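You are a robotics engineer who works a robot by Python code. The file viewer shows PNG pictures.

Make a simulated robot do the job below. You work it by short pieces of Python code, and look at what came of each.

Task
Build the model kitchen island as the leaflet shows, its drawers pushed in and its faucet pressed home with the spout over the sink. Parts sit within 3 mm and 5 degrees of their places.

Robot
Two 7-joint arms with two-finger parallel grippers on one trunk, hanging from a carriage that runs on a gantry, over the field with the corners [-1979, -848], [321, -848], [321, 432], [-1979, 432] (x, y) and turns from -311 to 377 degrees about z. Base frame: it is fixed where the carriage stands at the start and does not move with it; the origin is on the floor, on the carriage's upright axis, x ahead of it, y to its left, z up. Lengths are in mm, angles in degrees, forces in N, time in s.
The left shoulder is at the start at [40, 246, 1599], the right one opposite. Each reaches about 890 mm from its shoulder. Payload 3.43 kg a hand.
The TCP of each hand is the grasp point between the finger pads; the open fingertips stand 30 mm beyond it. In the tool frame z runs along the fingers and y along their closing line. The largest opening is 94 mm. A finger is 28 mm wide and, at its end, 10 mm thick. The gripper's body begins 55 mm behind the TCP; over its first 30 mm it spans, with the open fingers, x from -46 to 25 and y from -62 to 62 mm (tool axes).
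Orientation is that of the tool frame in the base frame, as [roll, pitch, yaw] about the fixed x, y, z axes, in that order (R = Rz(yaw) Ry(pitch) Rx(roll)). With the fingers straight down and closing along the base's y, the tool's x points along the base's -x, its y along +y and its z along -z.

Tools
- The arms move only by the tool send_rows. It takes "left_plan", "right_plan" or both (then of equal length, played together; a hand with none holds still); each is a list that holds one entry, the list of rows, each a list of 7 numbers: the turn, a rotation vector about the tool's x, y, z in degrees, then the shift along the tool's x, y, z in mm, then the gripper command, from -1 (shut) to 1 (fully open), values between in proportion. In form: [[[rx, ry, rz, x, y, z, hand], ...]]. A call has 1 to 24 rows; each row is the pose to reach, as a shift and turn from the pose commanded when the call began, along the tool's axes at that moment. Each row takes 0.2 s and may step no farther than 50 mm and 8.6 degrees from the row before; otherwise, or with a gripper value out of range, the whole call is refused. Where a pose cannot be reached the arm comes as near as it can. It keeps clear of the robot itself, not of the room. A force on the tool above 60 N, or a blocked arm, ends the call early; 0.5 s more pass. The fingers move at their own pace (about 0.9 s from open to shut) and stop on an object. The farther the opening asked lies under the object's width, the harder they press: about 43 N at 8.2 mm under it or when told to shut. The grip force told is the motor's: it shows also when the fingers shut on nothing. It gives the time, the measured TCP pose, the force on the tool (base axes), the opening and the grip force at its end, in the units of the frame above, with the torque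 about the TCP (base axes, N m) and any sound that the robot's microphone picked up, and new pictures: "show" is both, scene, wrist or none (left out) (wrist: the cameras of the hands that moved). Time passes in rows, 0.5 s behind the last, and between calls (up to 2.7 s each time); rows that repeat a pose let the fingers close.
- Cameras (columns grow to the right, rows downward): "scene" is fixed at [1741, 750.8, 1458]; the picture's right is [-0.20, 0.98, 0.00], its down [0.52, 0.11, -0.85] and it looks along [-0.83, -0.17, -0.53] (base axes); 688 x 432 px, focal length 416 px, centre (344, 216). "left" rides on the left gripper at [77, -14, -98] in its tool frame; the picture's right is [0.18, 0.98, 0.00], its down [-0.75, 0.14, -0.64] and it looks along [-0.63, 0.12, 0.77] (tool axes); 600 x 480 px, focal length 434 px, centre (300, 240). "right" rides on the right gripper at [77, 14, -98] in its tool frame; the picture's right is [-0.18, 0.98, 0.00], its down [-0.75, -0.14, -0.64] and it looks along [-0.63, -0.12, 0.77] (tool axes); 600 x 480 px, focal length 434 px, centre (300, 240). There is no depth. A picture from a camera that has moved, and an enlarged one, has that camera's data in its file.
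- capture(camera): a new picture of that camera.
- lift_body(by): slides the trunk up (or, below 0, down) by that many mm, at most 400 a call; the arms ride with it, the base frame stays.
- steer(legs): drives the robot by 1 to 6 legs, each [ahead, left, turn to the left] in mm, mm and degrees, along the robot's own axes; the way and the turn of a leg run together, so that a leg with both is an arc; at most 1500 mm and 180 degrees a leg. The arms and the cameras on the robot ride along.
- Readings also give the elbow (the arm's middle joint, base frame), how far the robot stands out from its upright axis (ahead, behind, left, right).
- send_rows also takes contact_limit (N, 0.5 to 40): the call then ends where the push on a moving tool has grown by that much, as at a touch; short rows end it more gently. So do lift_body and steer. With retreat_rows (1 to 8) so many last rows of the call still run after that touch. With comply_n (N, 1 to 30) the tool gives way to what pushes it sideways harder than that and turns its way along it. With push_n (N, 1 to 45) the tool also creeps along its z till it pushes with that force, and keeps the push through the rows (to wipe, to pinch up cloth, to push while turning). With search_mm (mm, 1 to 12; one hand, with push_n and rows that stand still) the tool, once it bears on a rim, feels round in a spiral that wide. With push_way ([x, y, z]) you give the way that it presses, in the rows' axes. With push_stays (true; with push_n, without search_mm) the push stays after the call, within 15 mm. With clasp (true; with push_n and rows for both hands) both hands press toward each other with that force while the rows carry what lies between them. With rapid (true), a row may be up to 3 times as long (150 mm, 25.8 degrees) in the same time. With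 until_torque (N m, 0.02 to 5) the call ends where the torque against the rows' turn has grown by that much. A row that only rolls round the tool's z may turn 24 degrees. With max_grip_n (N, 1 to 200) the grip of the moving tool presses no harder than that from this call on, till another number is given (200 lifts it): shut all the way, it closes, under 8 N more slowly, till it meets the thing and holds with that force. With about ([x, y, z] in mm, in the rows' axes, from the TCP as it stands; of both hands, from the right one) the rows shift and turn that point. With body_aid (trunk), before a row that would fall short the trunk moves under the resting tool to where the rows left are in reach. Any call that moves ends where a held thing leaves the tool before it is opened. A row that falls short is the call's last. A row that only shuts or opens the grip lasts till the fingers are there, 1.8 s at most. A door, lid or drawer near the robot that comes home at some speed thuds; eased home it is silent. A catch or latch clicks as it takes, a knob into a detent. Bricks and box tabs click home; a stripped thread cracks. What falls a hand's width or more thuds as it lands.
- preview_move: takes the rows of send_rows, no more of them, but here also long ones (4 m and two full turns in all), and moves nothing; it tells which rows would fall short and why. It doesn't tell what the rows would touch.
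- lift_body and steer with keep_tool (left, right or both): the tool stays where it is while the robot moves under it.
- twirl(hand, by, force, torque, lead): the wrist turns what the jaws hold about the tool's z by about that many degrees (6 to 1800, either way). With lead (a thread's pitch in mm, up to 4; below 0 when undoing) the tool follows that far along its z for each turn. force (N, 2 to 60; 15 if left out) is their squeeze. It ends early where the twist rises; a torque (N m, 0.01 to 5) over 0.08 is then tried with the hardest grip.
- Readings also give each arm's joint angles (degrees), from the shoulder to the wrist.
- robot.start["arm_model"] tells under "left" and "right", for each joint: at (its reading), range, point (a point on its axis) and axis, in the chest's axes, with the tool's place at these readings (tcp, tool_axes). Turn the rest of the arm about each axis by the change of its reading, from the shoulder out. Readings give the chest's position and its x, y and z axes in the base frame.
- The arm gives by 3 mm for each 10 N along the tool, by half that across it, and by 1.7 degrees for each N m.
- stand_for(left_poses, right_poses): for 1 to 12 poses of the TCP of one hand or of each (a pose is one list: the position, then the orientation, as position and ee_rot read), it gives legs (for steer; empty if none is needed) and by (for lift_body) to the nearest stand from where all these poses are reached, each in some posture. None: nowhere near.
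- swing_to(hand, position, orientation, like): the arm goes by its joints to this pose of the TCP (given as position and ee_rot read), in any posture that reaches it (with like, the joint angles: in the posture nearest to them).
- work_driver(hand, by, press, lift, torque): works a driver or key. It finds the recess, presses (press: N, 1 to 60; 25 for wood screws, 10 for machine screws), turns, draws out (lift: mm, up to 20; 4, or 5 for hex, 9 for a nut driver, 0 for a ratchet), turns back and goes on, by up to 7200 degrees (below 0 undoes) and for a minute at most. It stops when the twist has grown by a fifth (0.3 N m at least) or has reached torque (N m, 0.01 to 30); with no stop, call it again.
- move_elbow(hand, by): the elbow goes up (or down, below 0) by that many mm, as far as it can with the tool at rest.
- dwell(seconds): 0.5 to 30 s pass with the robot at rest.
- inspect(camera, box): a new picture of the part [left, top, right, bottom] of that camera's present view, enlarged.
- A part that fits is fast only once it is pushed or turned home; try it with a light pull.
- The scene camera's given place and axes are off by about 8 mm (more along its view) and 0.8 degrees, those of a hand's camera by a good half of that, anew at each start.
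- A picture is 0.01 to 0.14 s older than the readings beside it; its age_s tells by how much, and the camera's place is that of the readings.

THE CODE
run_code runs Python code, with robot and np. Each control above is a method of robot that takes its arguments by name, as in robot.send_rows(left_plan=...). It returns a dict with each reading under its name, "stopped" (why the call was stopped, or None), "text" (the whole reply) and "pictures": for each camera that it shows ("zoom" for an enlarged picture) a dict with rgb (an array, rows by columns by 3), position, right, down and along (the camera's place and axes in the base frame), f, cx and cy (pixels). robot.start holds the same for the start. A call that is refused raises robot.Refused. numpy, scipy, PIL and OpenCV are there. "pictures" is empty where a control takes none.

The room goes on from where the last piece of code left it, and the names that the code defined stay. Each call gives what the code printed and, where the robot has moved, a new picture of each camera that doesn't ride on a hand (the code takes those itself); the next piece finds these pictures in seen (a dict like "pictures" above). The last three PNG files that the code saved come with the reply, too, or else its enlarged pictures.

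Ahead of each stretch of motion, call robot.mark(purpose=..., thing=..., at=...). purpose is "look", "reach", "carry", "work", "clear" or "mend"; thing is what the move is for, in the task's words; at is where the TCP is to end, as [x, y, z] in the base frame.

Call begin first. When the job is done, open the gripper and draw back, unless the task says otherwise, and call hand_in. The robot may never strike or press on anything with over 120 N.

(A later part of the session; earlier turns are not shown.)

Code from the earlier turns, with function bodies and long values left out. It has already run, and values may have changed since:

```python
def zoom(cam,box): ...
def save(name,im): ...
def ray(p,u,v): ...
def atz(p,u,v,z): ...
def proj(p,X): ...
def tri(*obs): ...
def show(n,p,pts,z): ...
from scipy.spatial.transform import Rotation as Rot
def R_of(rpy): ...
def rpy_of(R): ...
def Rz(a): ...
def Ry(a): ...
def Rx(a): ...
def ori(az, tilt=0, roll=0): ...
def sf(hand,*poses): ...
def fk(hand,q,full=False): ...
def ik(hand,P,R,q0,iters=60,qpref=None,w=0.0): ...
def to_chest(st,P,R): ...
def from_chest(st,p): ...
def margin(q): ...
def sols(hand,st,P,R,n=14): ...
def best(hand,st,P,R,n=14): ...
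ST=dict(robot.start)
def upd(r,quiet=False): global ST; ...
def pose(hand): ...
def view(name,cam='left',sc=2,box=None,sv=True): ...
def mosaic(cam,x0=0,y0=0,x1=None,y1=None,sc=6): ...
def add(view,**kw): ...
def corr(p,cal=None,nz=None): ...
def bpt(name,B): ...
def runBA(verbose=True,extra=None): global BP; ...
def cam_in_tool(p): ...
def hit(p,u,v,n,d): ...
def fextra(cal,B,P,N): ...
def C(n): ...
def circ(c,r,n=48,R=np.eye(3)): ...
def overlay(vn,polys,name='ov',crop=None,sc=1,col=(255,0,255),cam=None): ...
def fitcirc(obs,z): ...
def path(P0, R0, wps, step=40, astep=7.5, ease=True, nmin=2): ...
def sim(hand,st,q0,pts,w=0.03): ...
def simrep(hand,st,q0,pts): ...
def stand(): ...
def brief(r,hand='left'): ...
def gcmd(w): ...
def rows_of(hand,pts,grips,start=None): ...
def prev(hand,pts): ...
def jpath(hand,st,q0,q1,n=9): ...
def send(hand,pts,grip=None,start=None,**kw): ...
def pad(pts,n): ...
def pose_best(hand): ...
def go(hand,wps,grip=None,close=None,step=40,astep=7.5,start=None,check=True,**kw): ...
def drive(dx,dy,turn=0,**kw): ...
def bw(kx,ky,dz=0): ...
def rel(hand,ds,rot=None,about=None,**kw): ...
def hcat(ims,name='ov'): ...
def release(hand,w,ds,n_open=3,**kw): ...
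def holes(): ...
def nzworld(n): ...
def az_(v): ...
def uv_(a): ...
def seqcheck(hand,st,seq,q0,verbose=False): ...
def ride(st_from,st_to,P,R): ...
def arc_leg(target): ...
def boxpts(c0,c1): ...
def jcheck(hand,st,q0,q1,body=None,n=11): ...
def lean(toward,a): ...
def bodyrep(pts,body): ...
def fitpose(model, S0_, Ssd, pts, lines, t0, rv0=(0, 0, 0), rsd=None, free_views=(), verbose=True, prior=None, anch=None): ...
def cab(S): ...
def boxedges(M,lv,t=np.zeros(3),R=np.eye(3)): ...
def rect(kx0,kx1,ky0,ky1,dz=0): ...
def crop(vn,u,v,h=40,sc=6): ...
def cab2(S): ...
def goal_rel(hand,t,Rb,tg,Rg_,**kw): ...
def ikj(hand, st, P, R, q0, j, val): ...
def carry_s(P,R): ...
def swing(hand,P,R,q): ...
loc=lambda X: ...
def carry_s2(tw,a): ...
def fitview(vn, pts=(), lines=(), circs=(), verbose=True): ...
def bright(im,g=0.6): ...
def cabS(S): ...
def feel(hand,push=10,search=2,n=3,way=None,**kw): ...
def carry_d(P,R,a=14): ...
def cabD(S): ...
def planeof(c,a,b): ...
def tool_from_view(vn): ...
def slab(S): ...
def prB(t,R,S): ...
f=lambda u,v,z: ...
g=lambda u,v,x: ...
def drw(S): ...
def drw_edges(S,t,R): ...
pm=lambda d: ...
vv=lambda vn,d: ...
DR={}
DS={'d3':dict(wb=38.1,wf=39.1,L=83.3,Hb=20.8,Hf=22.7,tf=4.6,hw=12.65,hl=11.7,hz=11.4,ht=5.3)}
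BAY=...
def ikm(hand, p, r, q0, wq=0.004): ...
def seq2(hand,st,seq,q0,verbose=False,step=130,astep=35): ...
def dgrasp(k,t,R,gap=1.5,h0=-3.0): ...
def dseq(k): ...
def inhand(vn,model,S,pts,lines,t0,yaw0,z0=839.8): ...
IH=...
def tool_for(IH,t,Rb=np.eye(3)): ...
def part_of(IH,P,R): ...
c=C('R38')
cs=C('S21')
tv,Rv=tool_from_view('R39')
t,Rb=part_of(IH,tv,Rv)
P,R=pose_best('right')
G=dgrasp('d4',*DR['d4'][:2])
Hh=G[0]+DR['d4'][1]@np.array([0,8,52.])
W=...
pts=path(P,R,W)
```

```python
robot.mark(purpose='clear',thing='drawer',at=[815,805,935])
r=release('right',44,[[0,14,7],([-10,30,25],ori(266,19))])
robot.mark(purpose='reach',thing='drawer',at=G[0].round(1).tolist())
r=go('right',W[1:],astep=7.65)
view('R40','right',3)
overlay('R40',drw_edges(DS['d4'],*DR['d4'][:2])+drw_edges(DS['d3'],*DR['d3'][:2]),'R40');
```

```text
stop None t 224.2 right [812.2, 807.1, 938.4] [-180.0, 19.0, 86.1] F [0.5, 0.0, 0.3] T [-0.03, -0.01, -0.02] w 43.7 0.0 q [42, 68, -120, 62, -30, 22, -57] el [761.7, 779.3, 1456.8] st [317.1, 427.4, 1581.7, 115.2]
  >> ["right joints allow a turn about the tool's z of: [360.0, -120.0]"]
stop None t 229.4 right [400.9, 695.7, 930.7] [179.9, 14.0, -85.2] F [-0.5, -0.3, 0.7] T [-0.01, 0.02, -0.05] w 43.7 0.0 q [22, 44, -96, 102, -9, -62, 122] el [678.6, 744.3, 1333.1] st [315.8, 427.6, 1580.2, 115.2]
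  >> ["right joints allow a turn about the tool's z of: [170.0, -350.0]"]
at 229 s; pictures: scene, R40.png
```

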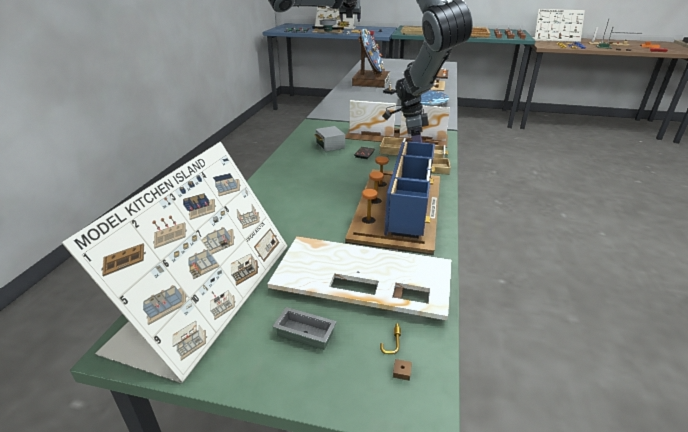

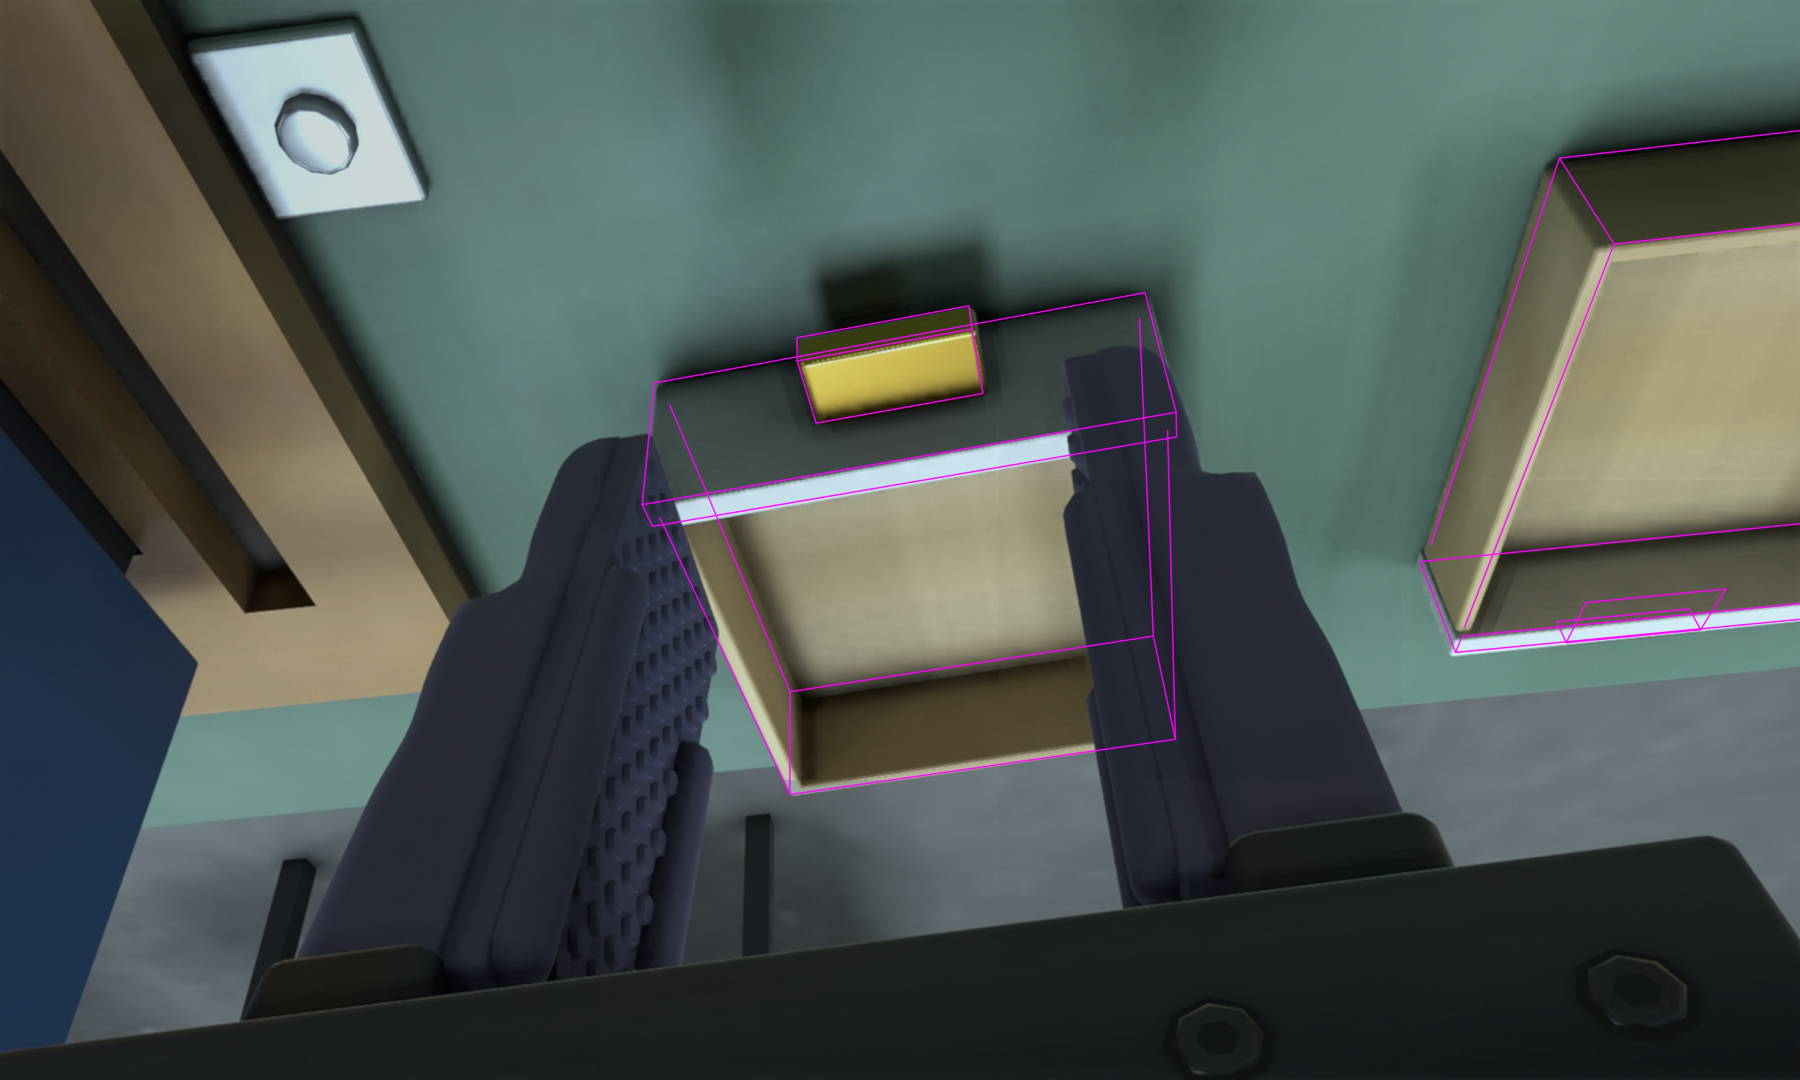

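```python
tv,Rv=tool_from_view('R40');P,R=pose_best('right');print(tv,P)
G=dgrasp('d4',DR['d4'][0]*[1,1,0]+[-0.2,0,839.6],DR['d4'][1])
s=(tv,Rot.from_matrix([Rv,R]).mean().as_matrix())
r=go('right',[(G[0]+[0,-2,14],G[1]),G],start=s,step=25,close=-1)
view('R41','right',3);print(G[0],pose_best('right')[0],tool_from_view('R41')[0])
overlay('R41',drw_edges(DS['d4'],*DR['d4'][:2]),'ov');
```

```text
[400.54105218 696.83524288 930.65293091] [400.72052609 696.26762144 930.67646545]
stop None t 231.4 right [396.9, 704.1, 875.8] [-179.9, 13.9, -85.2] F [-0.3, 0.4, -0.2] T [0.01, -0.03, 0.02] w 24.8 42.9 q [21, 38, -98, 89, -6, -55, 121] el [649.5, 739.2, 1312.0] st [315.7, 428.6, 1581.1, 115.2]
  >> ["right joints allow a turn about the tool's z of: [170.0, -350.0]"]
[399.50435366 705.19182089 876.51482495] [396.45340573 704.23705548 875.61795662] [396.00681145 704.37411096 875.43591325]
at 231 s; pictures: scene, R41.png, ov.png
```

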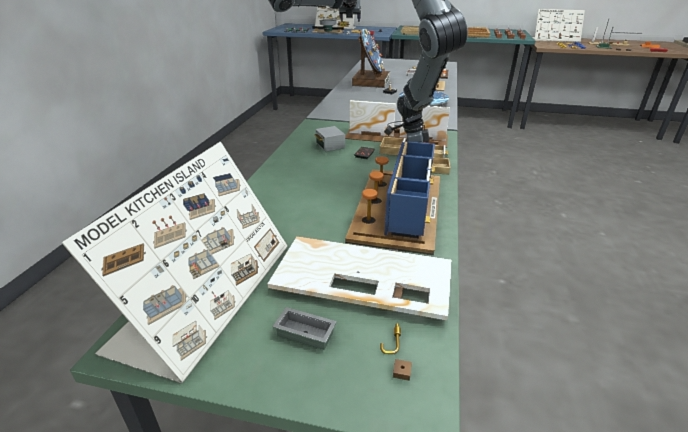

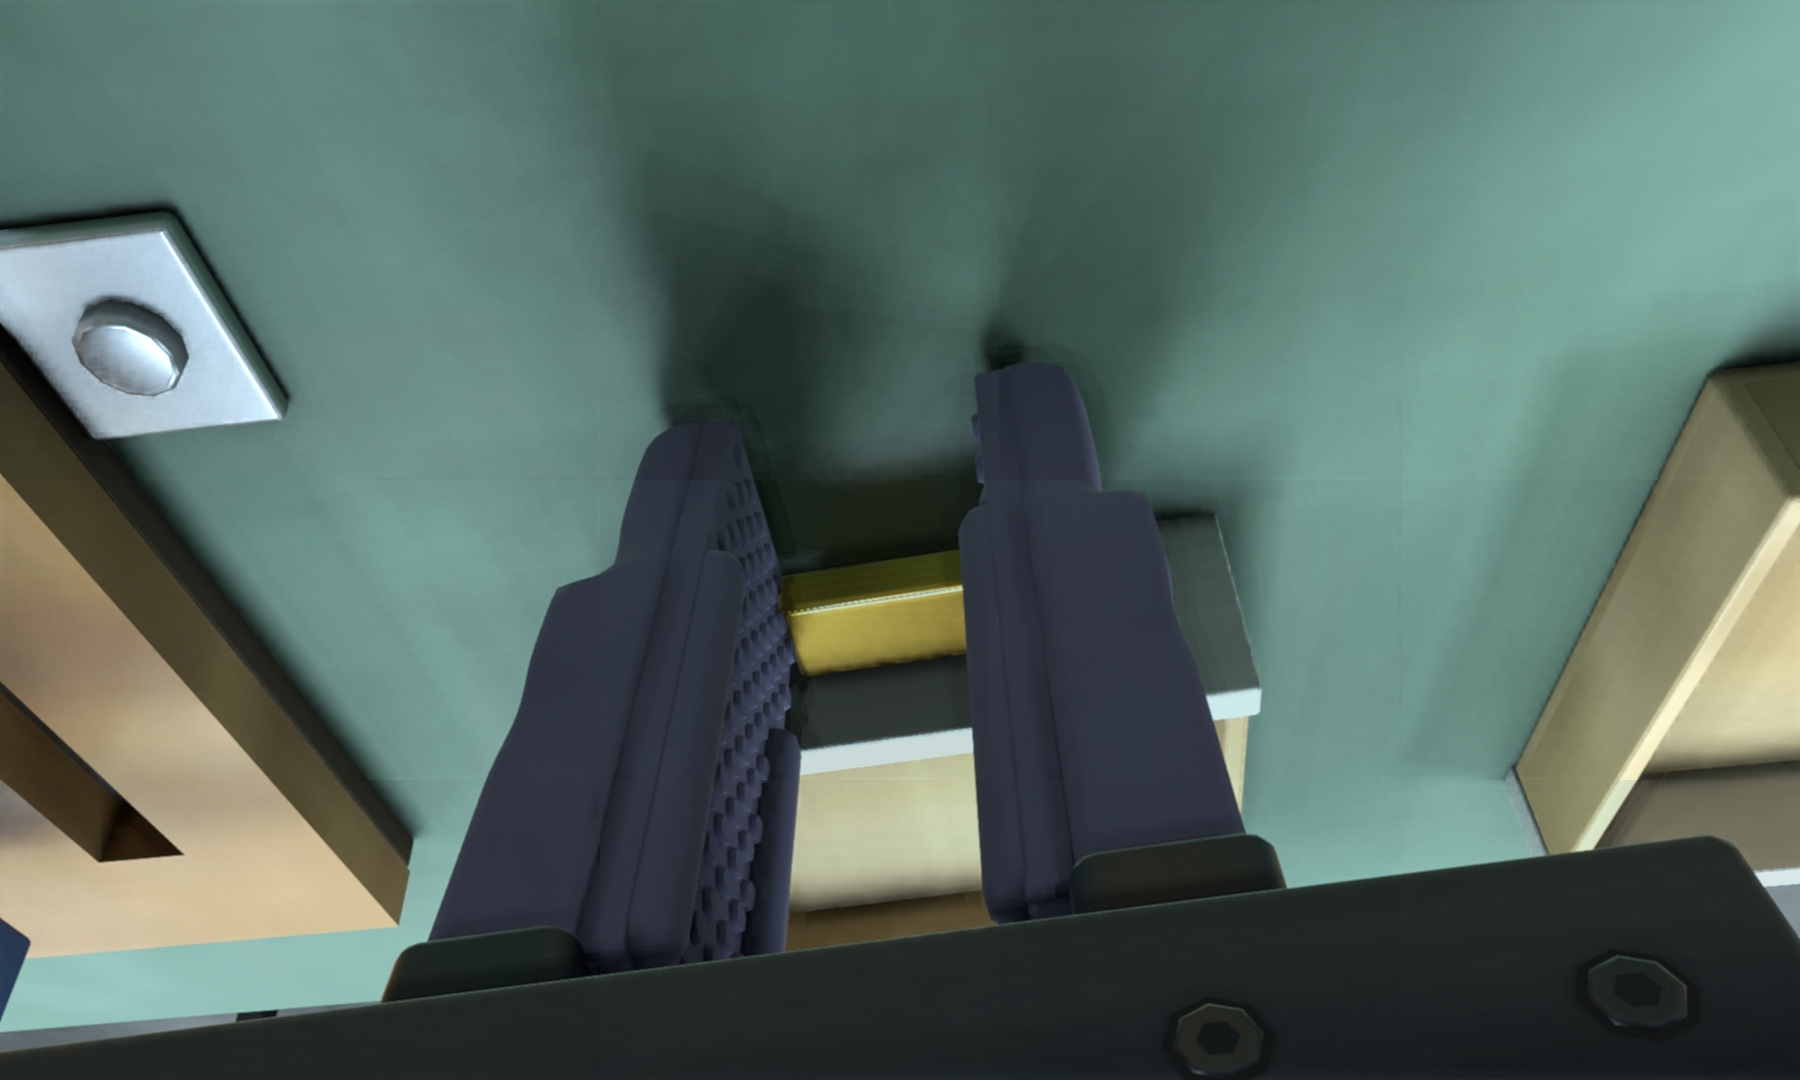

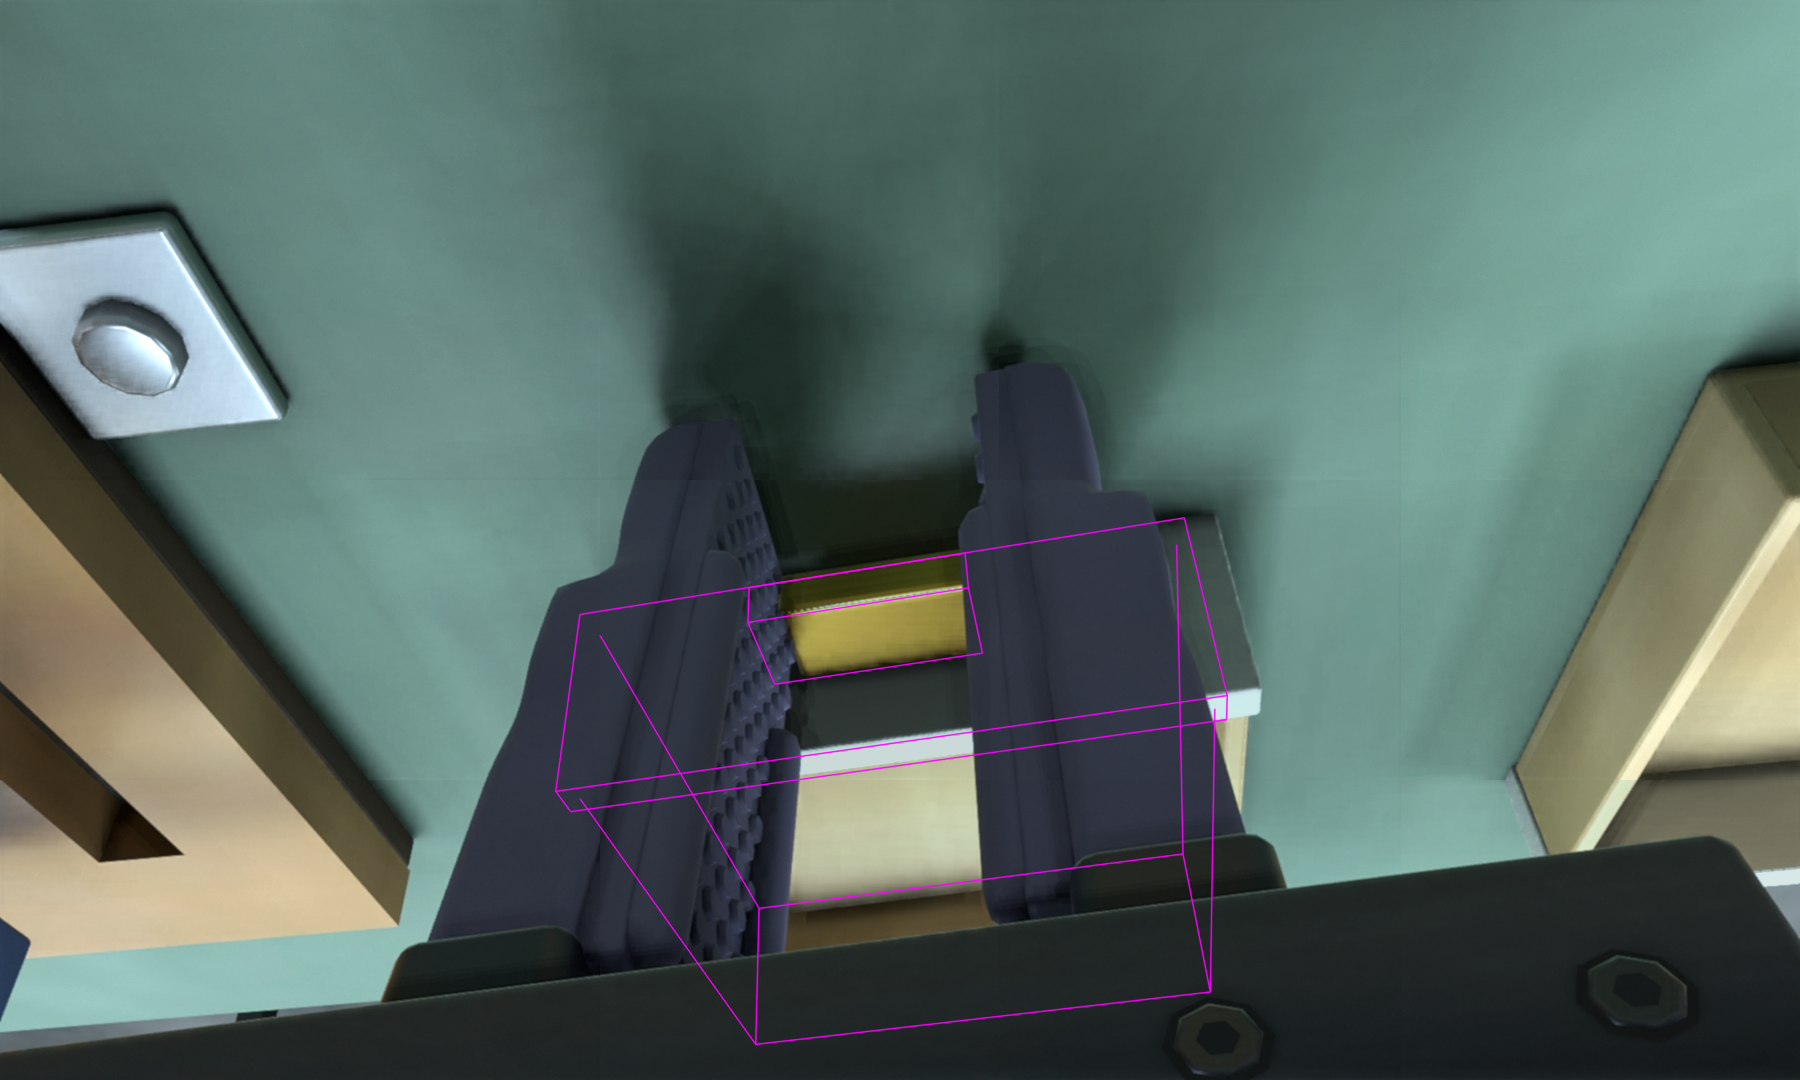

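```python
IH=inhand('R41',drw,DS['d4'],[('FBp',1217,515),('FTp',1261,688),('BTp',1260,712),('GTm',806,676)],
  [('FTp','FTm',801,751),('FTp','FTm',971,728),('BTp','BTm',801,775),('BTp','BTm',972,751),('STp','RTp',1243,800),('HTp','HTm',792,615),('HTp','HTm',960,588)],DR['d4'][0],184.85)
print(IH[0].round(2),Rot.from_matrix(ori(270,14)@IH[1]).as_rotvec(degrees=True).round(2))
BAY['d4']=np.array([821.8,750.3,914.8]);BAY['d3']=np.array([821.8,750.3,947.9])
F=tool_for(IH,BAY['d4']+[0,90,1.7]);print(F[0],rpy_of(F[1]))
P,R=pose_best('right')
wps=[(P+[0,0,22],R),(np.array([400,735,942.]),ori(118,14)),(np.array([455,825,958.]),ori(180,14)),(np.array([600,882,958.]),ori(238,14)),(F[0]+[-50,14,2],ori(266,14)),F]
pts=path(P,R,wps,astep=7.65);bodyrep(pts,(boxpts([-39,-83.3,0],[39,0,28])@IH[1].T+IH[0]));print(len(pts));simrep('right',stand(),ST['right_joint angles'],pts);prev('right',pts[:24])
```

```text
rms 1.2 [('R41FBp', np.float64(-2.5))]
t [393.78 727.87 839.15] +- [0.12 0.43 0.33] rv [ 1.2000e-01 -7.0000e-02  1.8455e+02] +- [0.23 0.25 0.27] {} {}
[-14.17   0.25  40.9 ] [-0.12 -0.16 -0.38]
[821.49221832 863.86249854 952.80372103] [-179.83849775   13.87827714   90.42333582]
    [396. 704. 895.] [349. 725. 859.] [433. 814. 887.]
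    [398. 721. 933.] [326. 730. 896.] [427. 834. 925.]
    [402. 744. 945.] [310. 742. 909.] [421. 854. 937.]
    [411. 766. 951.] [304. 752. 915.] [418. 866. 943.]
    [424. 789. 955.] [311. 765. 919.] [420. 871. 947.]
    [441. 811. 957.] [328. 777. 921.] [426. 870. 950.]
    [460. 830. 958.] [351. 784. 922.] [439. 867. 950.]
    [488. 849. 958.] [374. 778. 922.] [478. 878. 950.]
    [524. 867. 958.] [414. 776. 922.] [526. 887. 950.]
    [569. 880. 958.] [469. 773. 922.] [582. 888. 950.]
    [627. 882. 958.] [544. 769. 921.] [651. 878. 950.]
    [705. 880. 956.] [640. 767. 920.] [737. 867. 948.]
    [783. 876. 954.] [738. 767. 918.] [820. 855. 946.]
    [821. 864. 953.] [783. 757. 916.] [861. 840. 944.]
27
  n 27 maxerr 0.2 minmargin 0 minelbow 1321 [  59   64 -147   60  -15   26  -49] [ 736.  811. 1473.]
  preview: every row is in reach
at 231 s; pictures: scene
```

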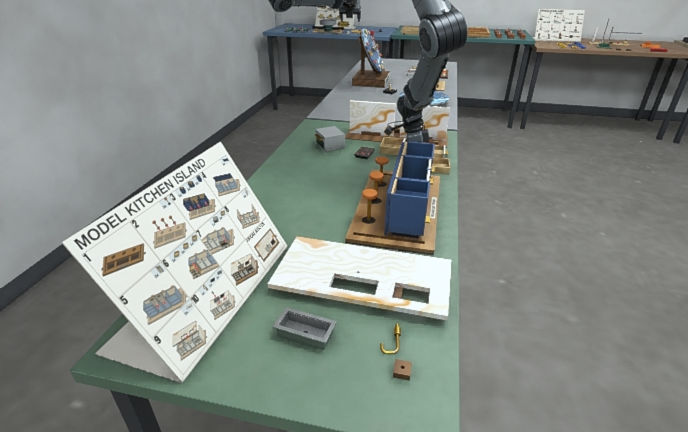

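```python
robot.mark(purpose='carry',thing='drawer',at=[821.7,774,952])
r=go('right',[(P+[0,2,36],Rz(4)@R)],step=25)
r=go('right',wps[1:],astep=7.65)
view('R42','right',3);view('S23','scene',6,[405,155,485,235],sv=False)
P,R=pose_best('right');t,Rb=part_of(IH,P,R);print(t,Rot.from_matrix(Rb).as_rotvec(degrees=True))
overlay('S23',drw_edges(DS['d4'],t,Rb),'S23',sc=2);
```

```text
stop None t 232.4 right [398.4, 706.2, 911.9] [-179.9, 13.7, -81.2] F [0.7, 0.2, -0.8] T [-0.05, 0.02, 0.02] w 24.8 43.2 q [22, 43, -97, 98, -9, -58, 119] el [670.1, 749.3, 1330.3] st [315.6, 428.6, 1581.1, 115.2]
  >> ["right joints allow a turn about the tool's z of: [170.0, -350.0]"]
stop None t 237.6 right [783.3, 876.9, 955.4] [-180.0, 13.6, 87.0] F [0.1, -0.4, -1.1] T [0.02, -0.02, 0.0] w 24.8 43.1 q [51, 67, -123, 62, -32, 20, -56] el [746.0, 796.2, 1469.6] st [316.7, 427.4, 1582.1, 115.2]
  >> ["right joints allow a turn about the tool's z of: [250.0, -120.0]"]
stop None t 238.3 right [824.3, 863.7, 953.5] [-179.9, 13.6, 90.5] F [0.5, 0.9, -0.2] T [0.0, 0.0, -0.01] w 24.8 43.2 q [48, 68, -124, 58, -28, 23, -61] el [755.0, 790.8, 1464.4] st [316.9, 427.3, 1581.9, 115.2]
  >> ["right joints allow a turn about the tool's z of: [360.0, -120.0]"]
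[824.77338023 840.25824947 917.3154931 ] [ 0.25120502 -0.12027342  0.10343446]
at 238 s; pictures: scene, R42.png, S23.png
```

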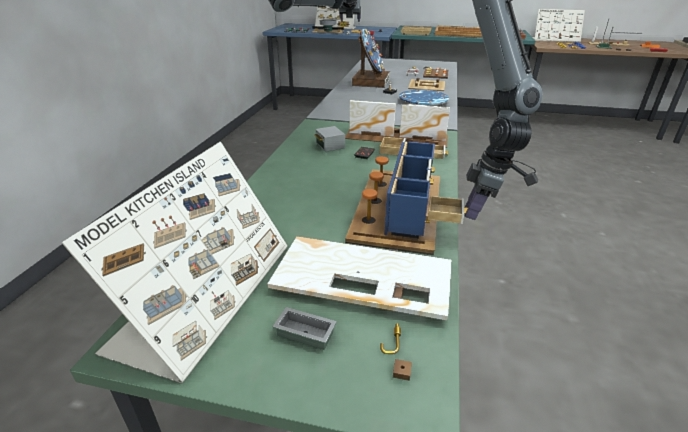

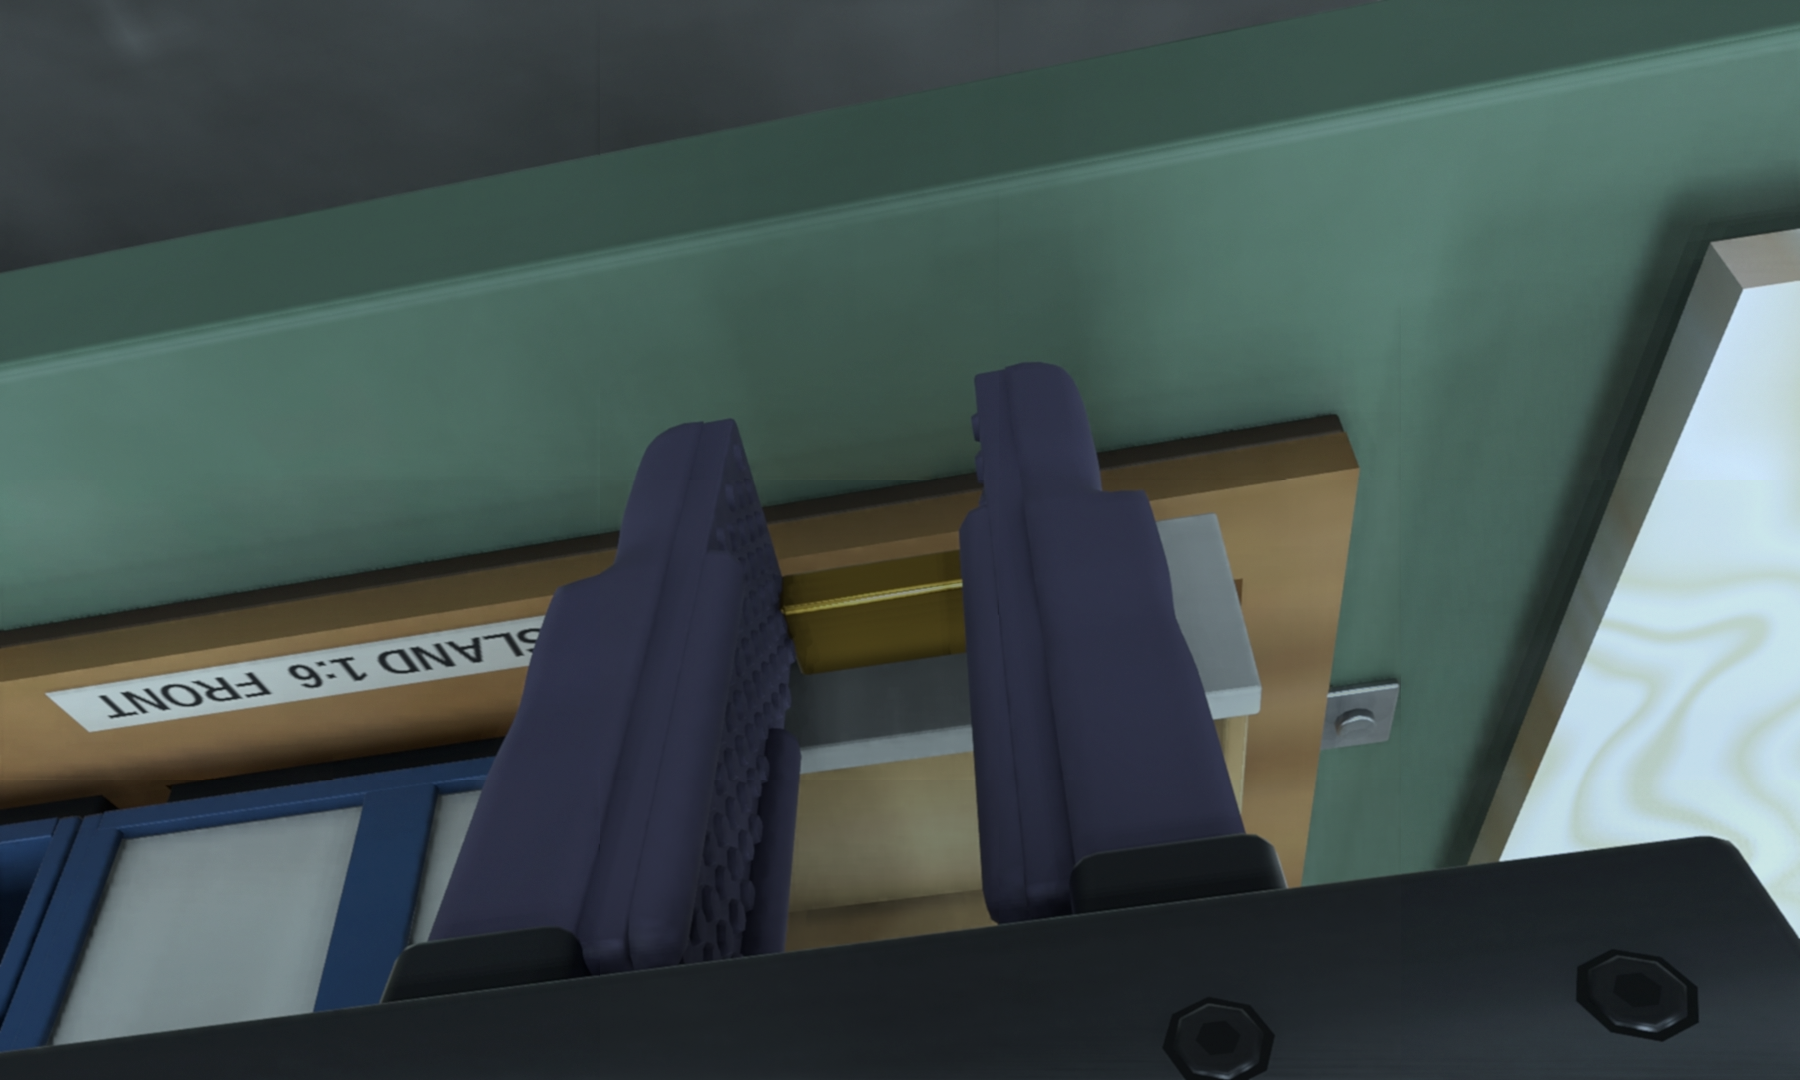

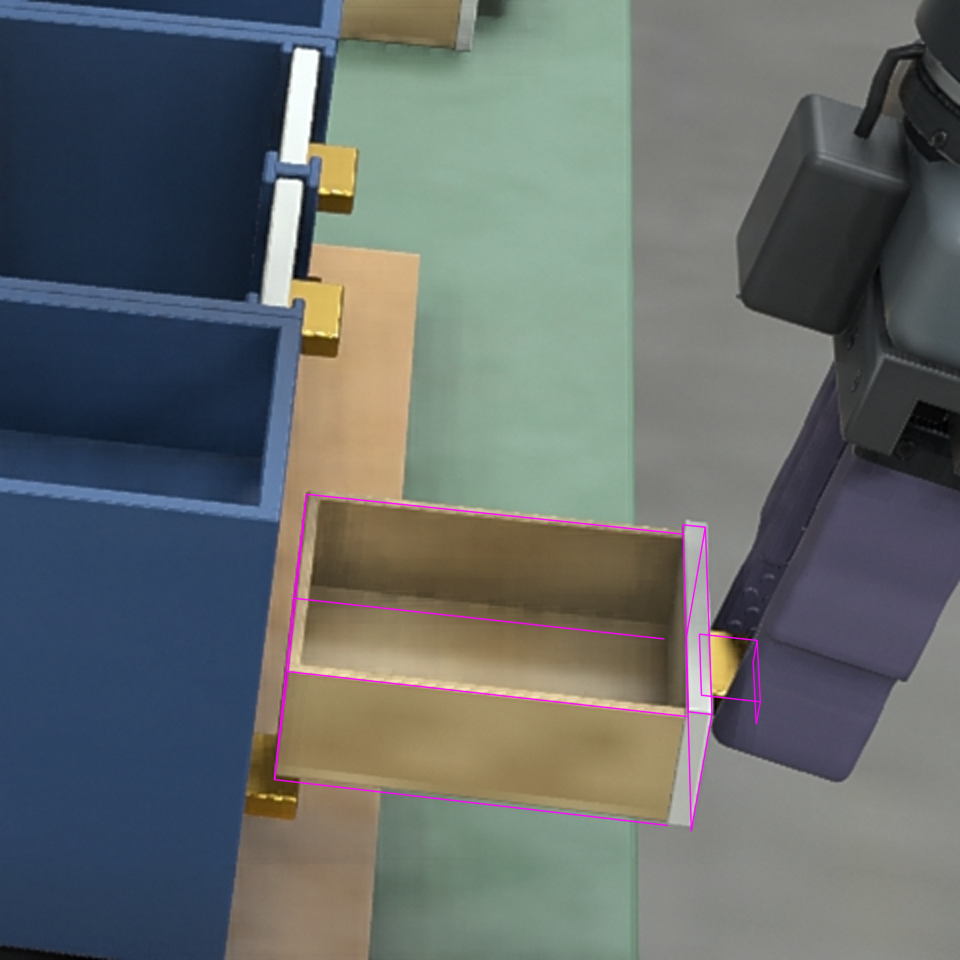

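```python
FE=(bw('B0','bf'),bw('B1','bf'));SE=(bw('B1','bb'),bw('B1','bf'))
PL=lambda x:(np.array([x,751.3,870.]),np.array([x,751.3,980.]))
fitview('R42',[(bw('B1','bf'),1359,467)],[FE+(0,680),FE+(1155,496),SE+(1303,885),PL(693.2)+(362,807),PL(709.1)+(436,787),PL(693.2)+(316,1008)])
tv,Rv=tool_from_view('R42');t,Rb=part_of(IH,tv,Rv);print('drawer',t.round(2),Rot.from_matrix(Rb).as_rotvec(degrees=True).round(2),'rear',(t+Rb@[0,-83.3,0]).round(2))
cs=C('S23');print([hit(cs,u/2,v/2,[1,0,0],t[0]+w).round(1) for u,v,w in((276,777,38.1),(288,671,38.1),(692,825,39.1),(711,711,39.1),(308,492,-38.1),(707,523,-39.1))])
print('d2 handle',[hit(cs,u/2,v/2,[1,0,0],821.8+12.6).round(1) for u,v in((296,819),(298,793))])
```

```text
R42 noise [-1.3   0.67 -0.04 -0.03 -0.07 -0.02] res [ 0.3 -1.6 -1.2 -1.8  1.6  0.7 -0.1 -1.5]
drawer [823.29 840.04 918.1 ] [ 0.21 -0.12  0.07] rear [823.39 756.74 917.8 ]
[array([861.4, 757.3, 916.7]), array([861.4, 756.9, 942.2]), array([862.4, 840.4, 917.9]), array([862.4, 840. , 944.9]), array([785.2, 757. , 942.5]), array([784.2, 840.4, 945.1])]
d2 handle [array([834.4, 762.8, 890.3]), array([834.4, 762.5, 896.8])]
at 238 s; pictures: none, as the robot has not moved
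```

```python
robot.mark(purpose='work',thing='drawer',at=[821.7,774,951])
r=rel('right',[[-1.4,-2.5,-0.7],[-1.3,-20,-1.3],[-1.1,-75,-2.8],[-1.1,-90.3,-3.0]],rot=[-0.2,0.1,0],about=t,step=8,contact_limit=3)
view('R43','right',3)
tv,Rv=tool_from_view('R43');t,Rb=part_of(IH,tv,Rv);print('drawer',t.round(2),Rot.from_matrix(Rb).as_rotvec(degrees=True).round(2))
view('S24','scene',6,[405,155,485,235],sv=False);overlay('S24',[],'S24',sc=2);
```

```text
stop stopped in row 11 (right hand): the force on the tool changed by as much as was asked; the commanded pose now lies on the row's line, as far along as the tool got t 242.1 right [820.3, 793.2, 950.6] [-179.9, 13.7, 90.5] F [0.1, -0.2, 0.5] T [-0.02, 0.03, -0.02] w 24.8 43.2 q [44, 74, -123, 71, -23, 14, -60] el [780.1, 765.9, 1483.5] st [316.9, 427.3, 1581.9, 115.2]
  >> ["right joints allow a turn about the tool's z of: [240.0, -120.0]", "stopped in row 11 (right hand): the force on the tool changed by as much as was asked; the commanded pose now lies on the row's line, as far along as the tool got"]
drawer [822.65 769.03 914.24] [ 0.14 -0.14  0.1 ]
at 242 s; pictures: scene, R43.png, S24.png
```

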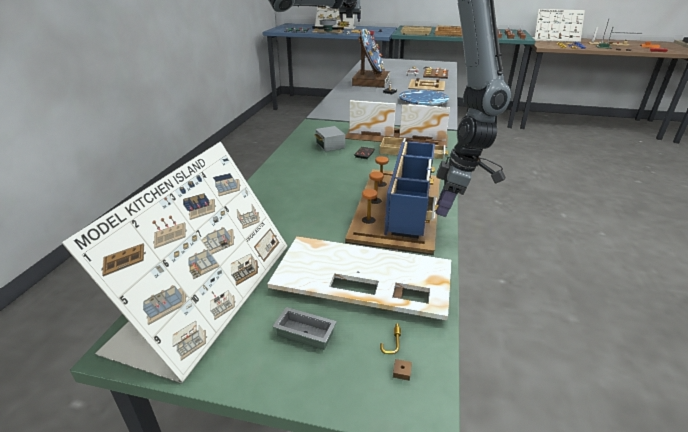

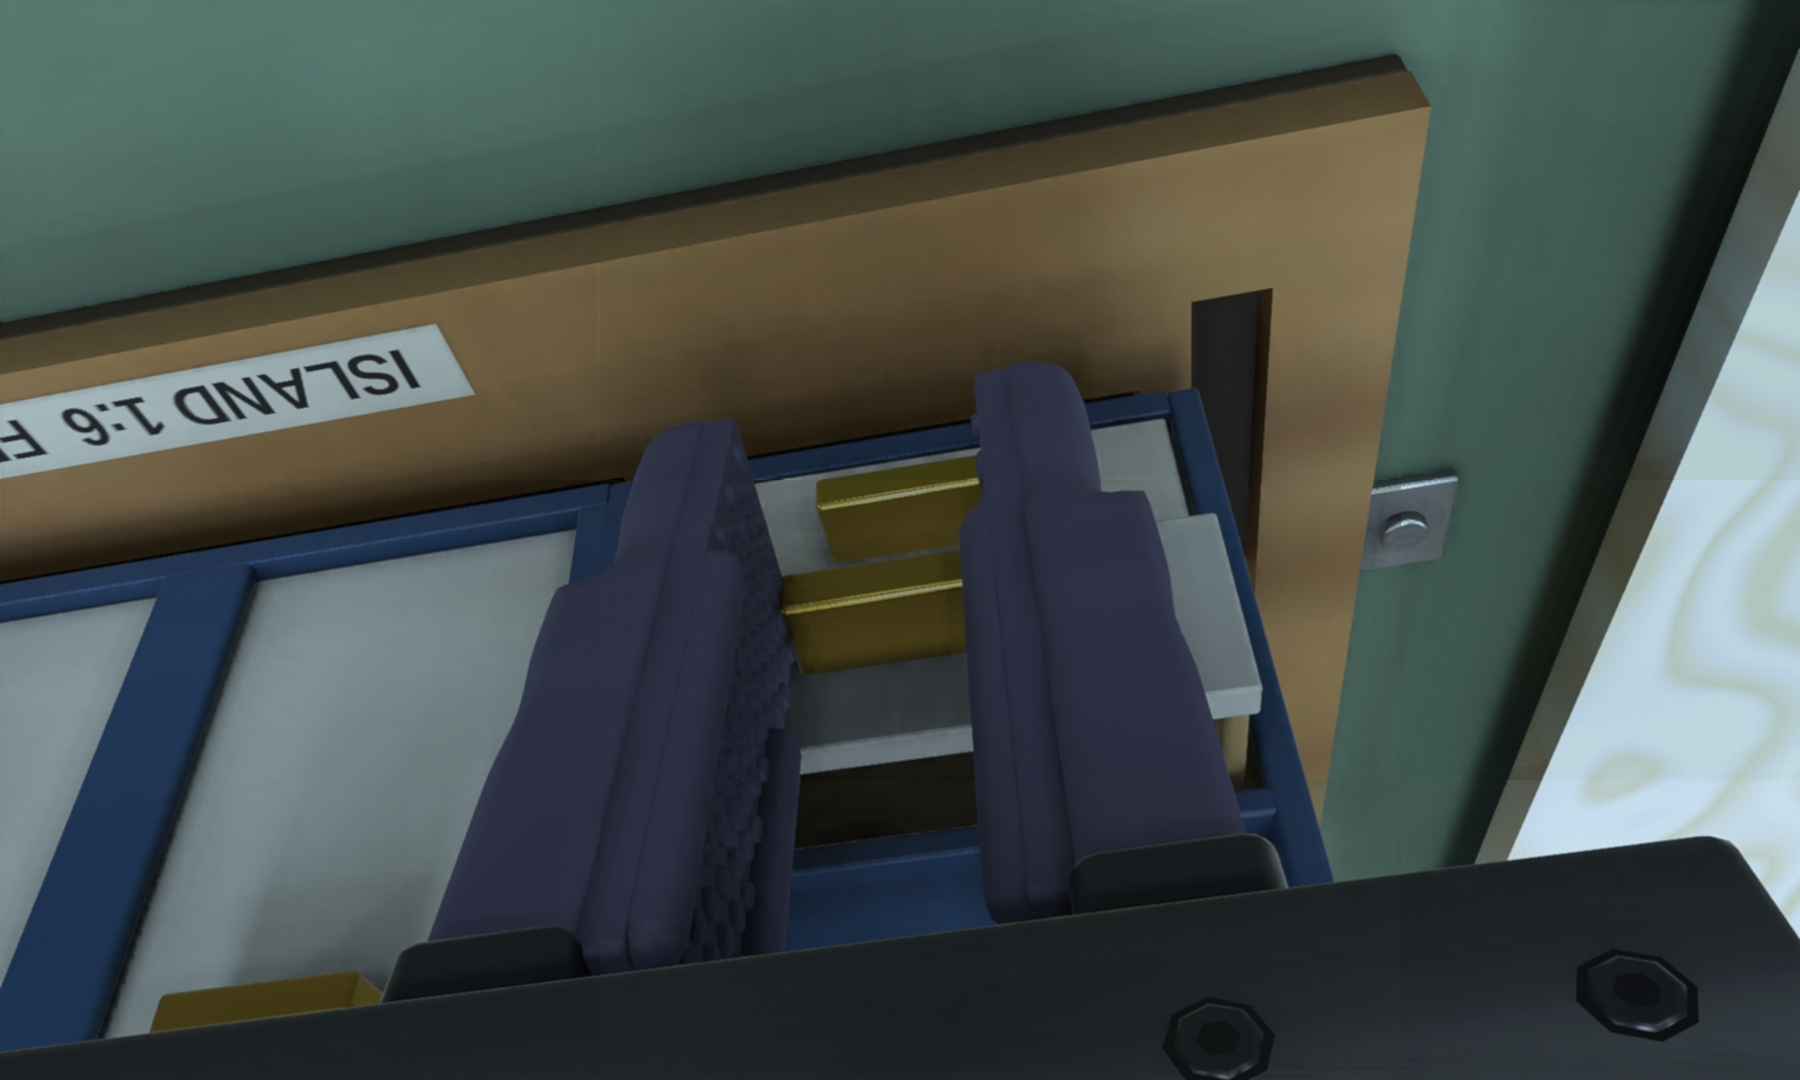

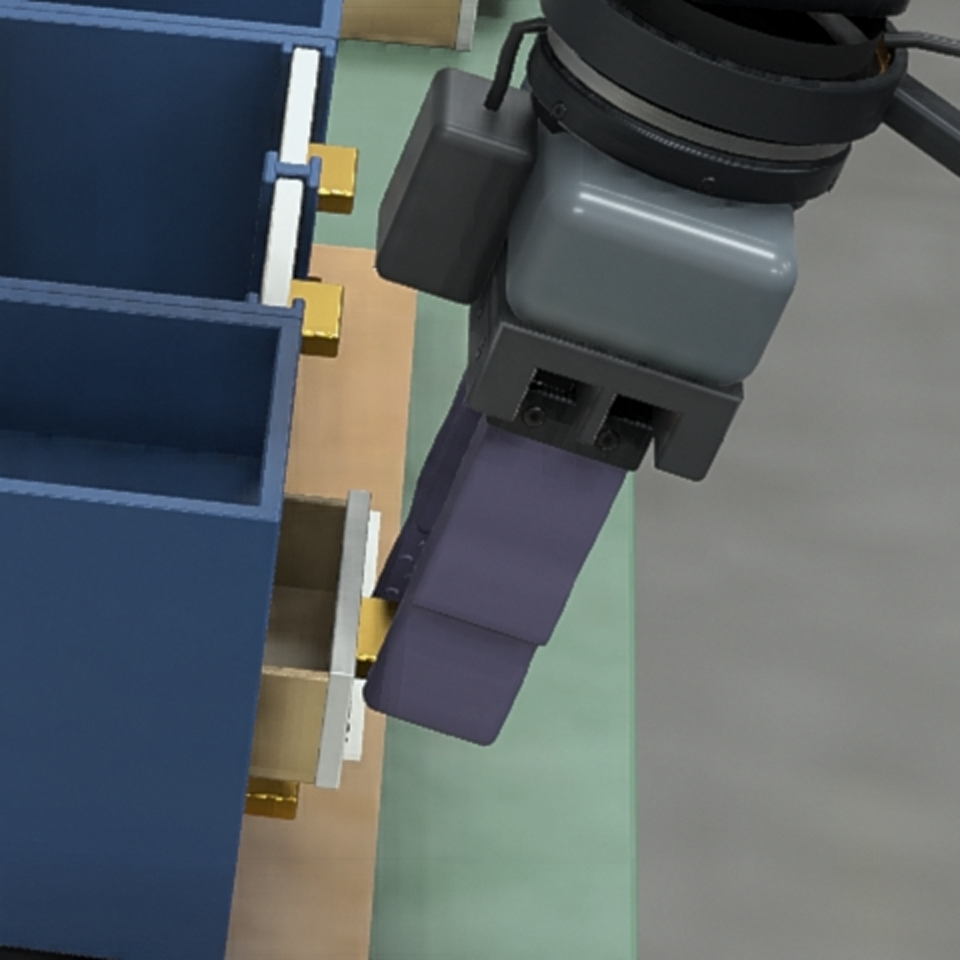

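```python
fitview('R43',[(bw('B1','bf'),1431,105),(bw('EL1','ef'),1273,288),(bw('EL0','ef'),1191,302)],[FE+(0,374),SE+(1323,815)])
c=C('R43')
for n,uv in dict(outB=(1197,389),outB2=(1333,880),shelf_in_bot=(1267,786),shelf_in_top=(1275,811),shelf_bot=(795,850),shelf_top=(793,874),d2plate=(1167,420)).items(): print(n,hit(c,*uv,[0,1,0],751.5).round(1))
tv,Rv=tool_from_view('R43');t,Rb=part_of(IH,tv,Rv);print('drawer',t.round(2),Rot.from_matrix(Rb).as_rotvec(degrees=True).round(2))
cs=C('S24');print([hit(cs,u/2,v/2,[1,0,0],t[0]+39.1).round(1) for u,v in((338,787),(354,677))])
```

```text
R43 noise [-0.69  0.    0.6   0.   -0.03 -0.04] res [ 0.2  0.8 -1.2 -0.9  0.6 -0.8 -1.3  0.6]
outB [866.3 751.5 871. ]
outB2 [866.5 751.5 957.1]
shelf_in_bot [861.9 751.5 943.5]
shelf_in_top [862.1 751.5 947.1]
shelf_bot [803.4 751.5 943.9]
shelf_top [803.2 751.5 947.3]
d2plate [860.8 751.5 876.8]
drawer [821.82 768.69 913.86] [ 0.15 -0.1   0.1 ]
[array([860.9, 769.9, 915.8]), array([860.9, 770.1, 942.3])]
at 242 s; pictures: none, as the robot has not moved
```

```python
r=rel('right',[[0.1,-3,0.9],[0.1,-19.8,0.9]],step=5,contact_limit=3.5)
view('R44','right',3)
tv,Rv=tool_from_view('R44');t,Rb=part_of(IH,tv,Rv);print('drawer',t.round(2),Rot.from_matrix(Rb).as_rotvec(degrees=True).round(2))
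```

```text
stop None t 243.6 right [821.0, 773.2, 950.8] [-180.0, 13.6, 90.5] F [0.3, 0.5, 0.8] T [0.08, -0.03, 0.02] w 24.8 43.0 q [42, 76, -123, 74, -21, 12, -60] el [785.6, 759.0, 1488.2] st [317.0, 427.4, 1581.9, 115.2]
  >> ["right joints allow a turn about the tool's z of: [240.0, -120.0]"]
drawer [823.03 750.51 915.22] [ 0.28 -0.22  0.15]
at 244 s; pictures: scene, R44.png
```

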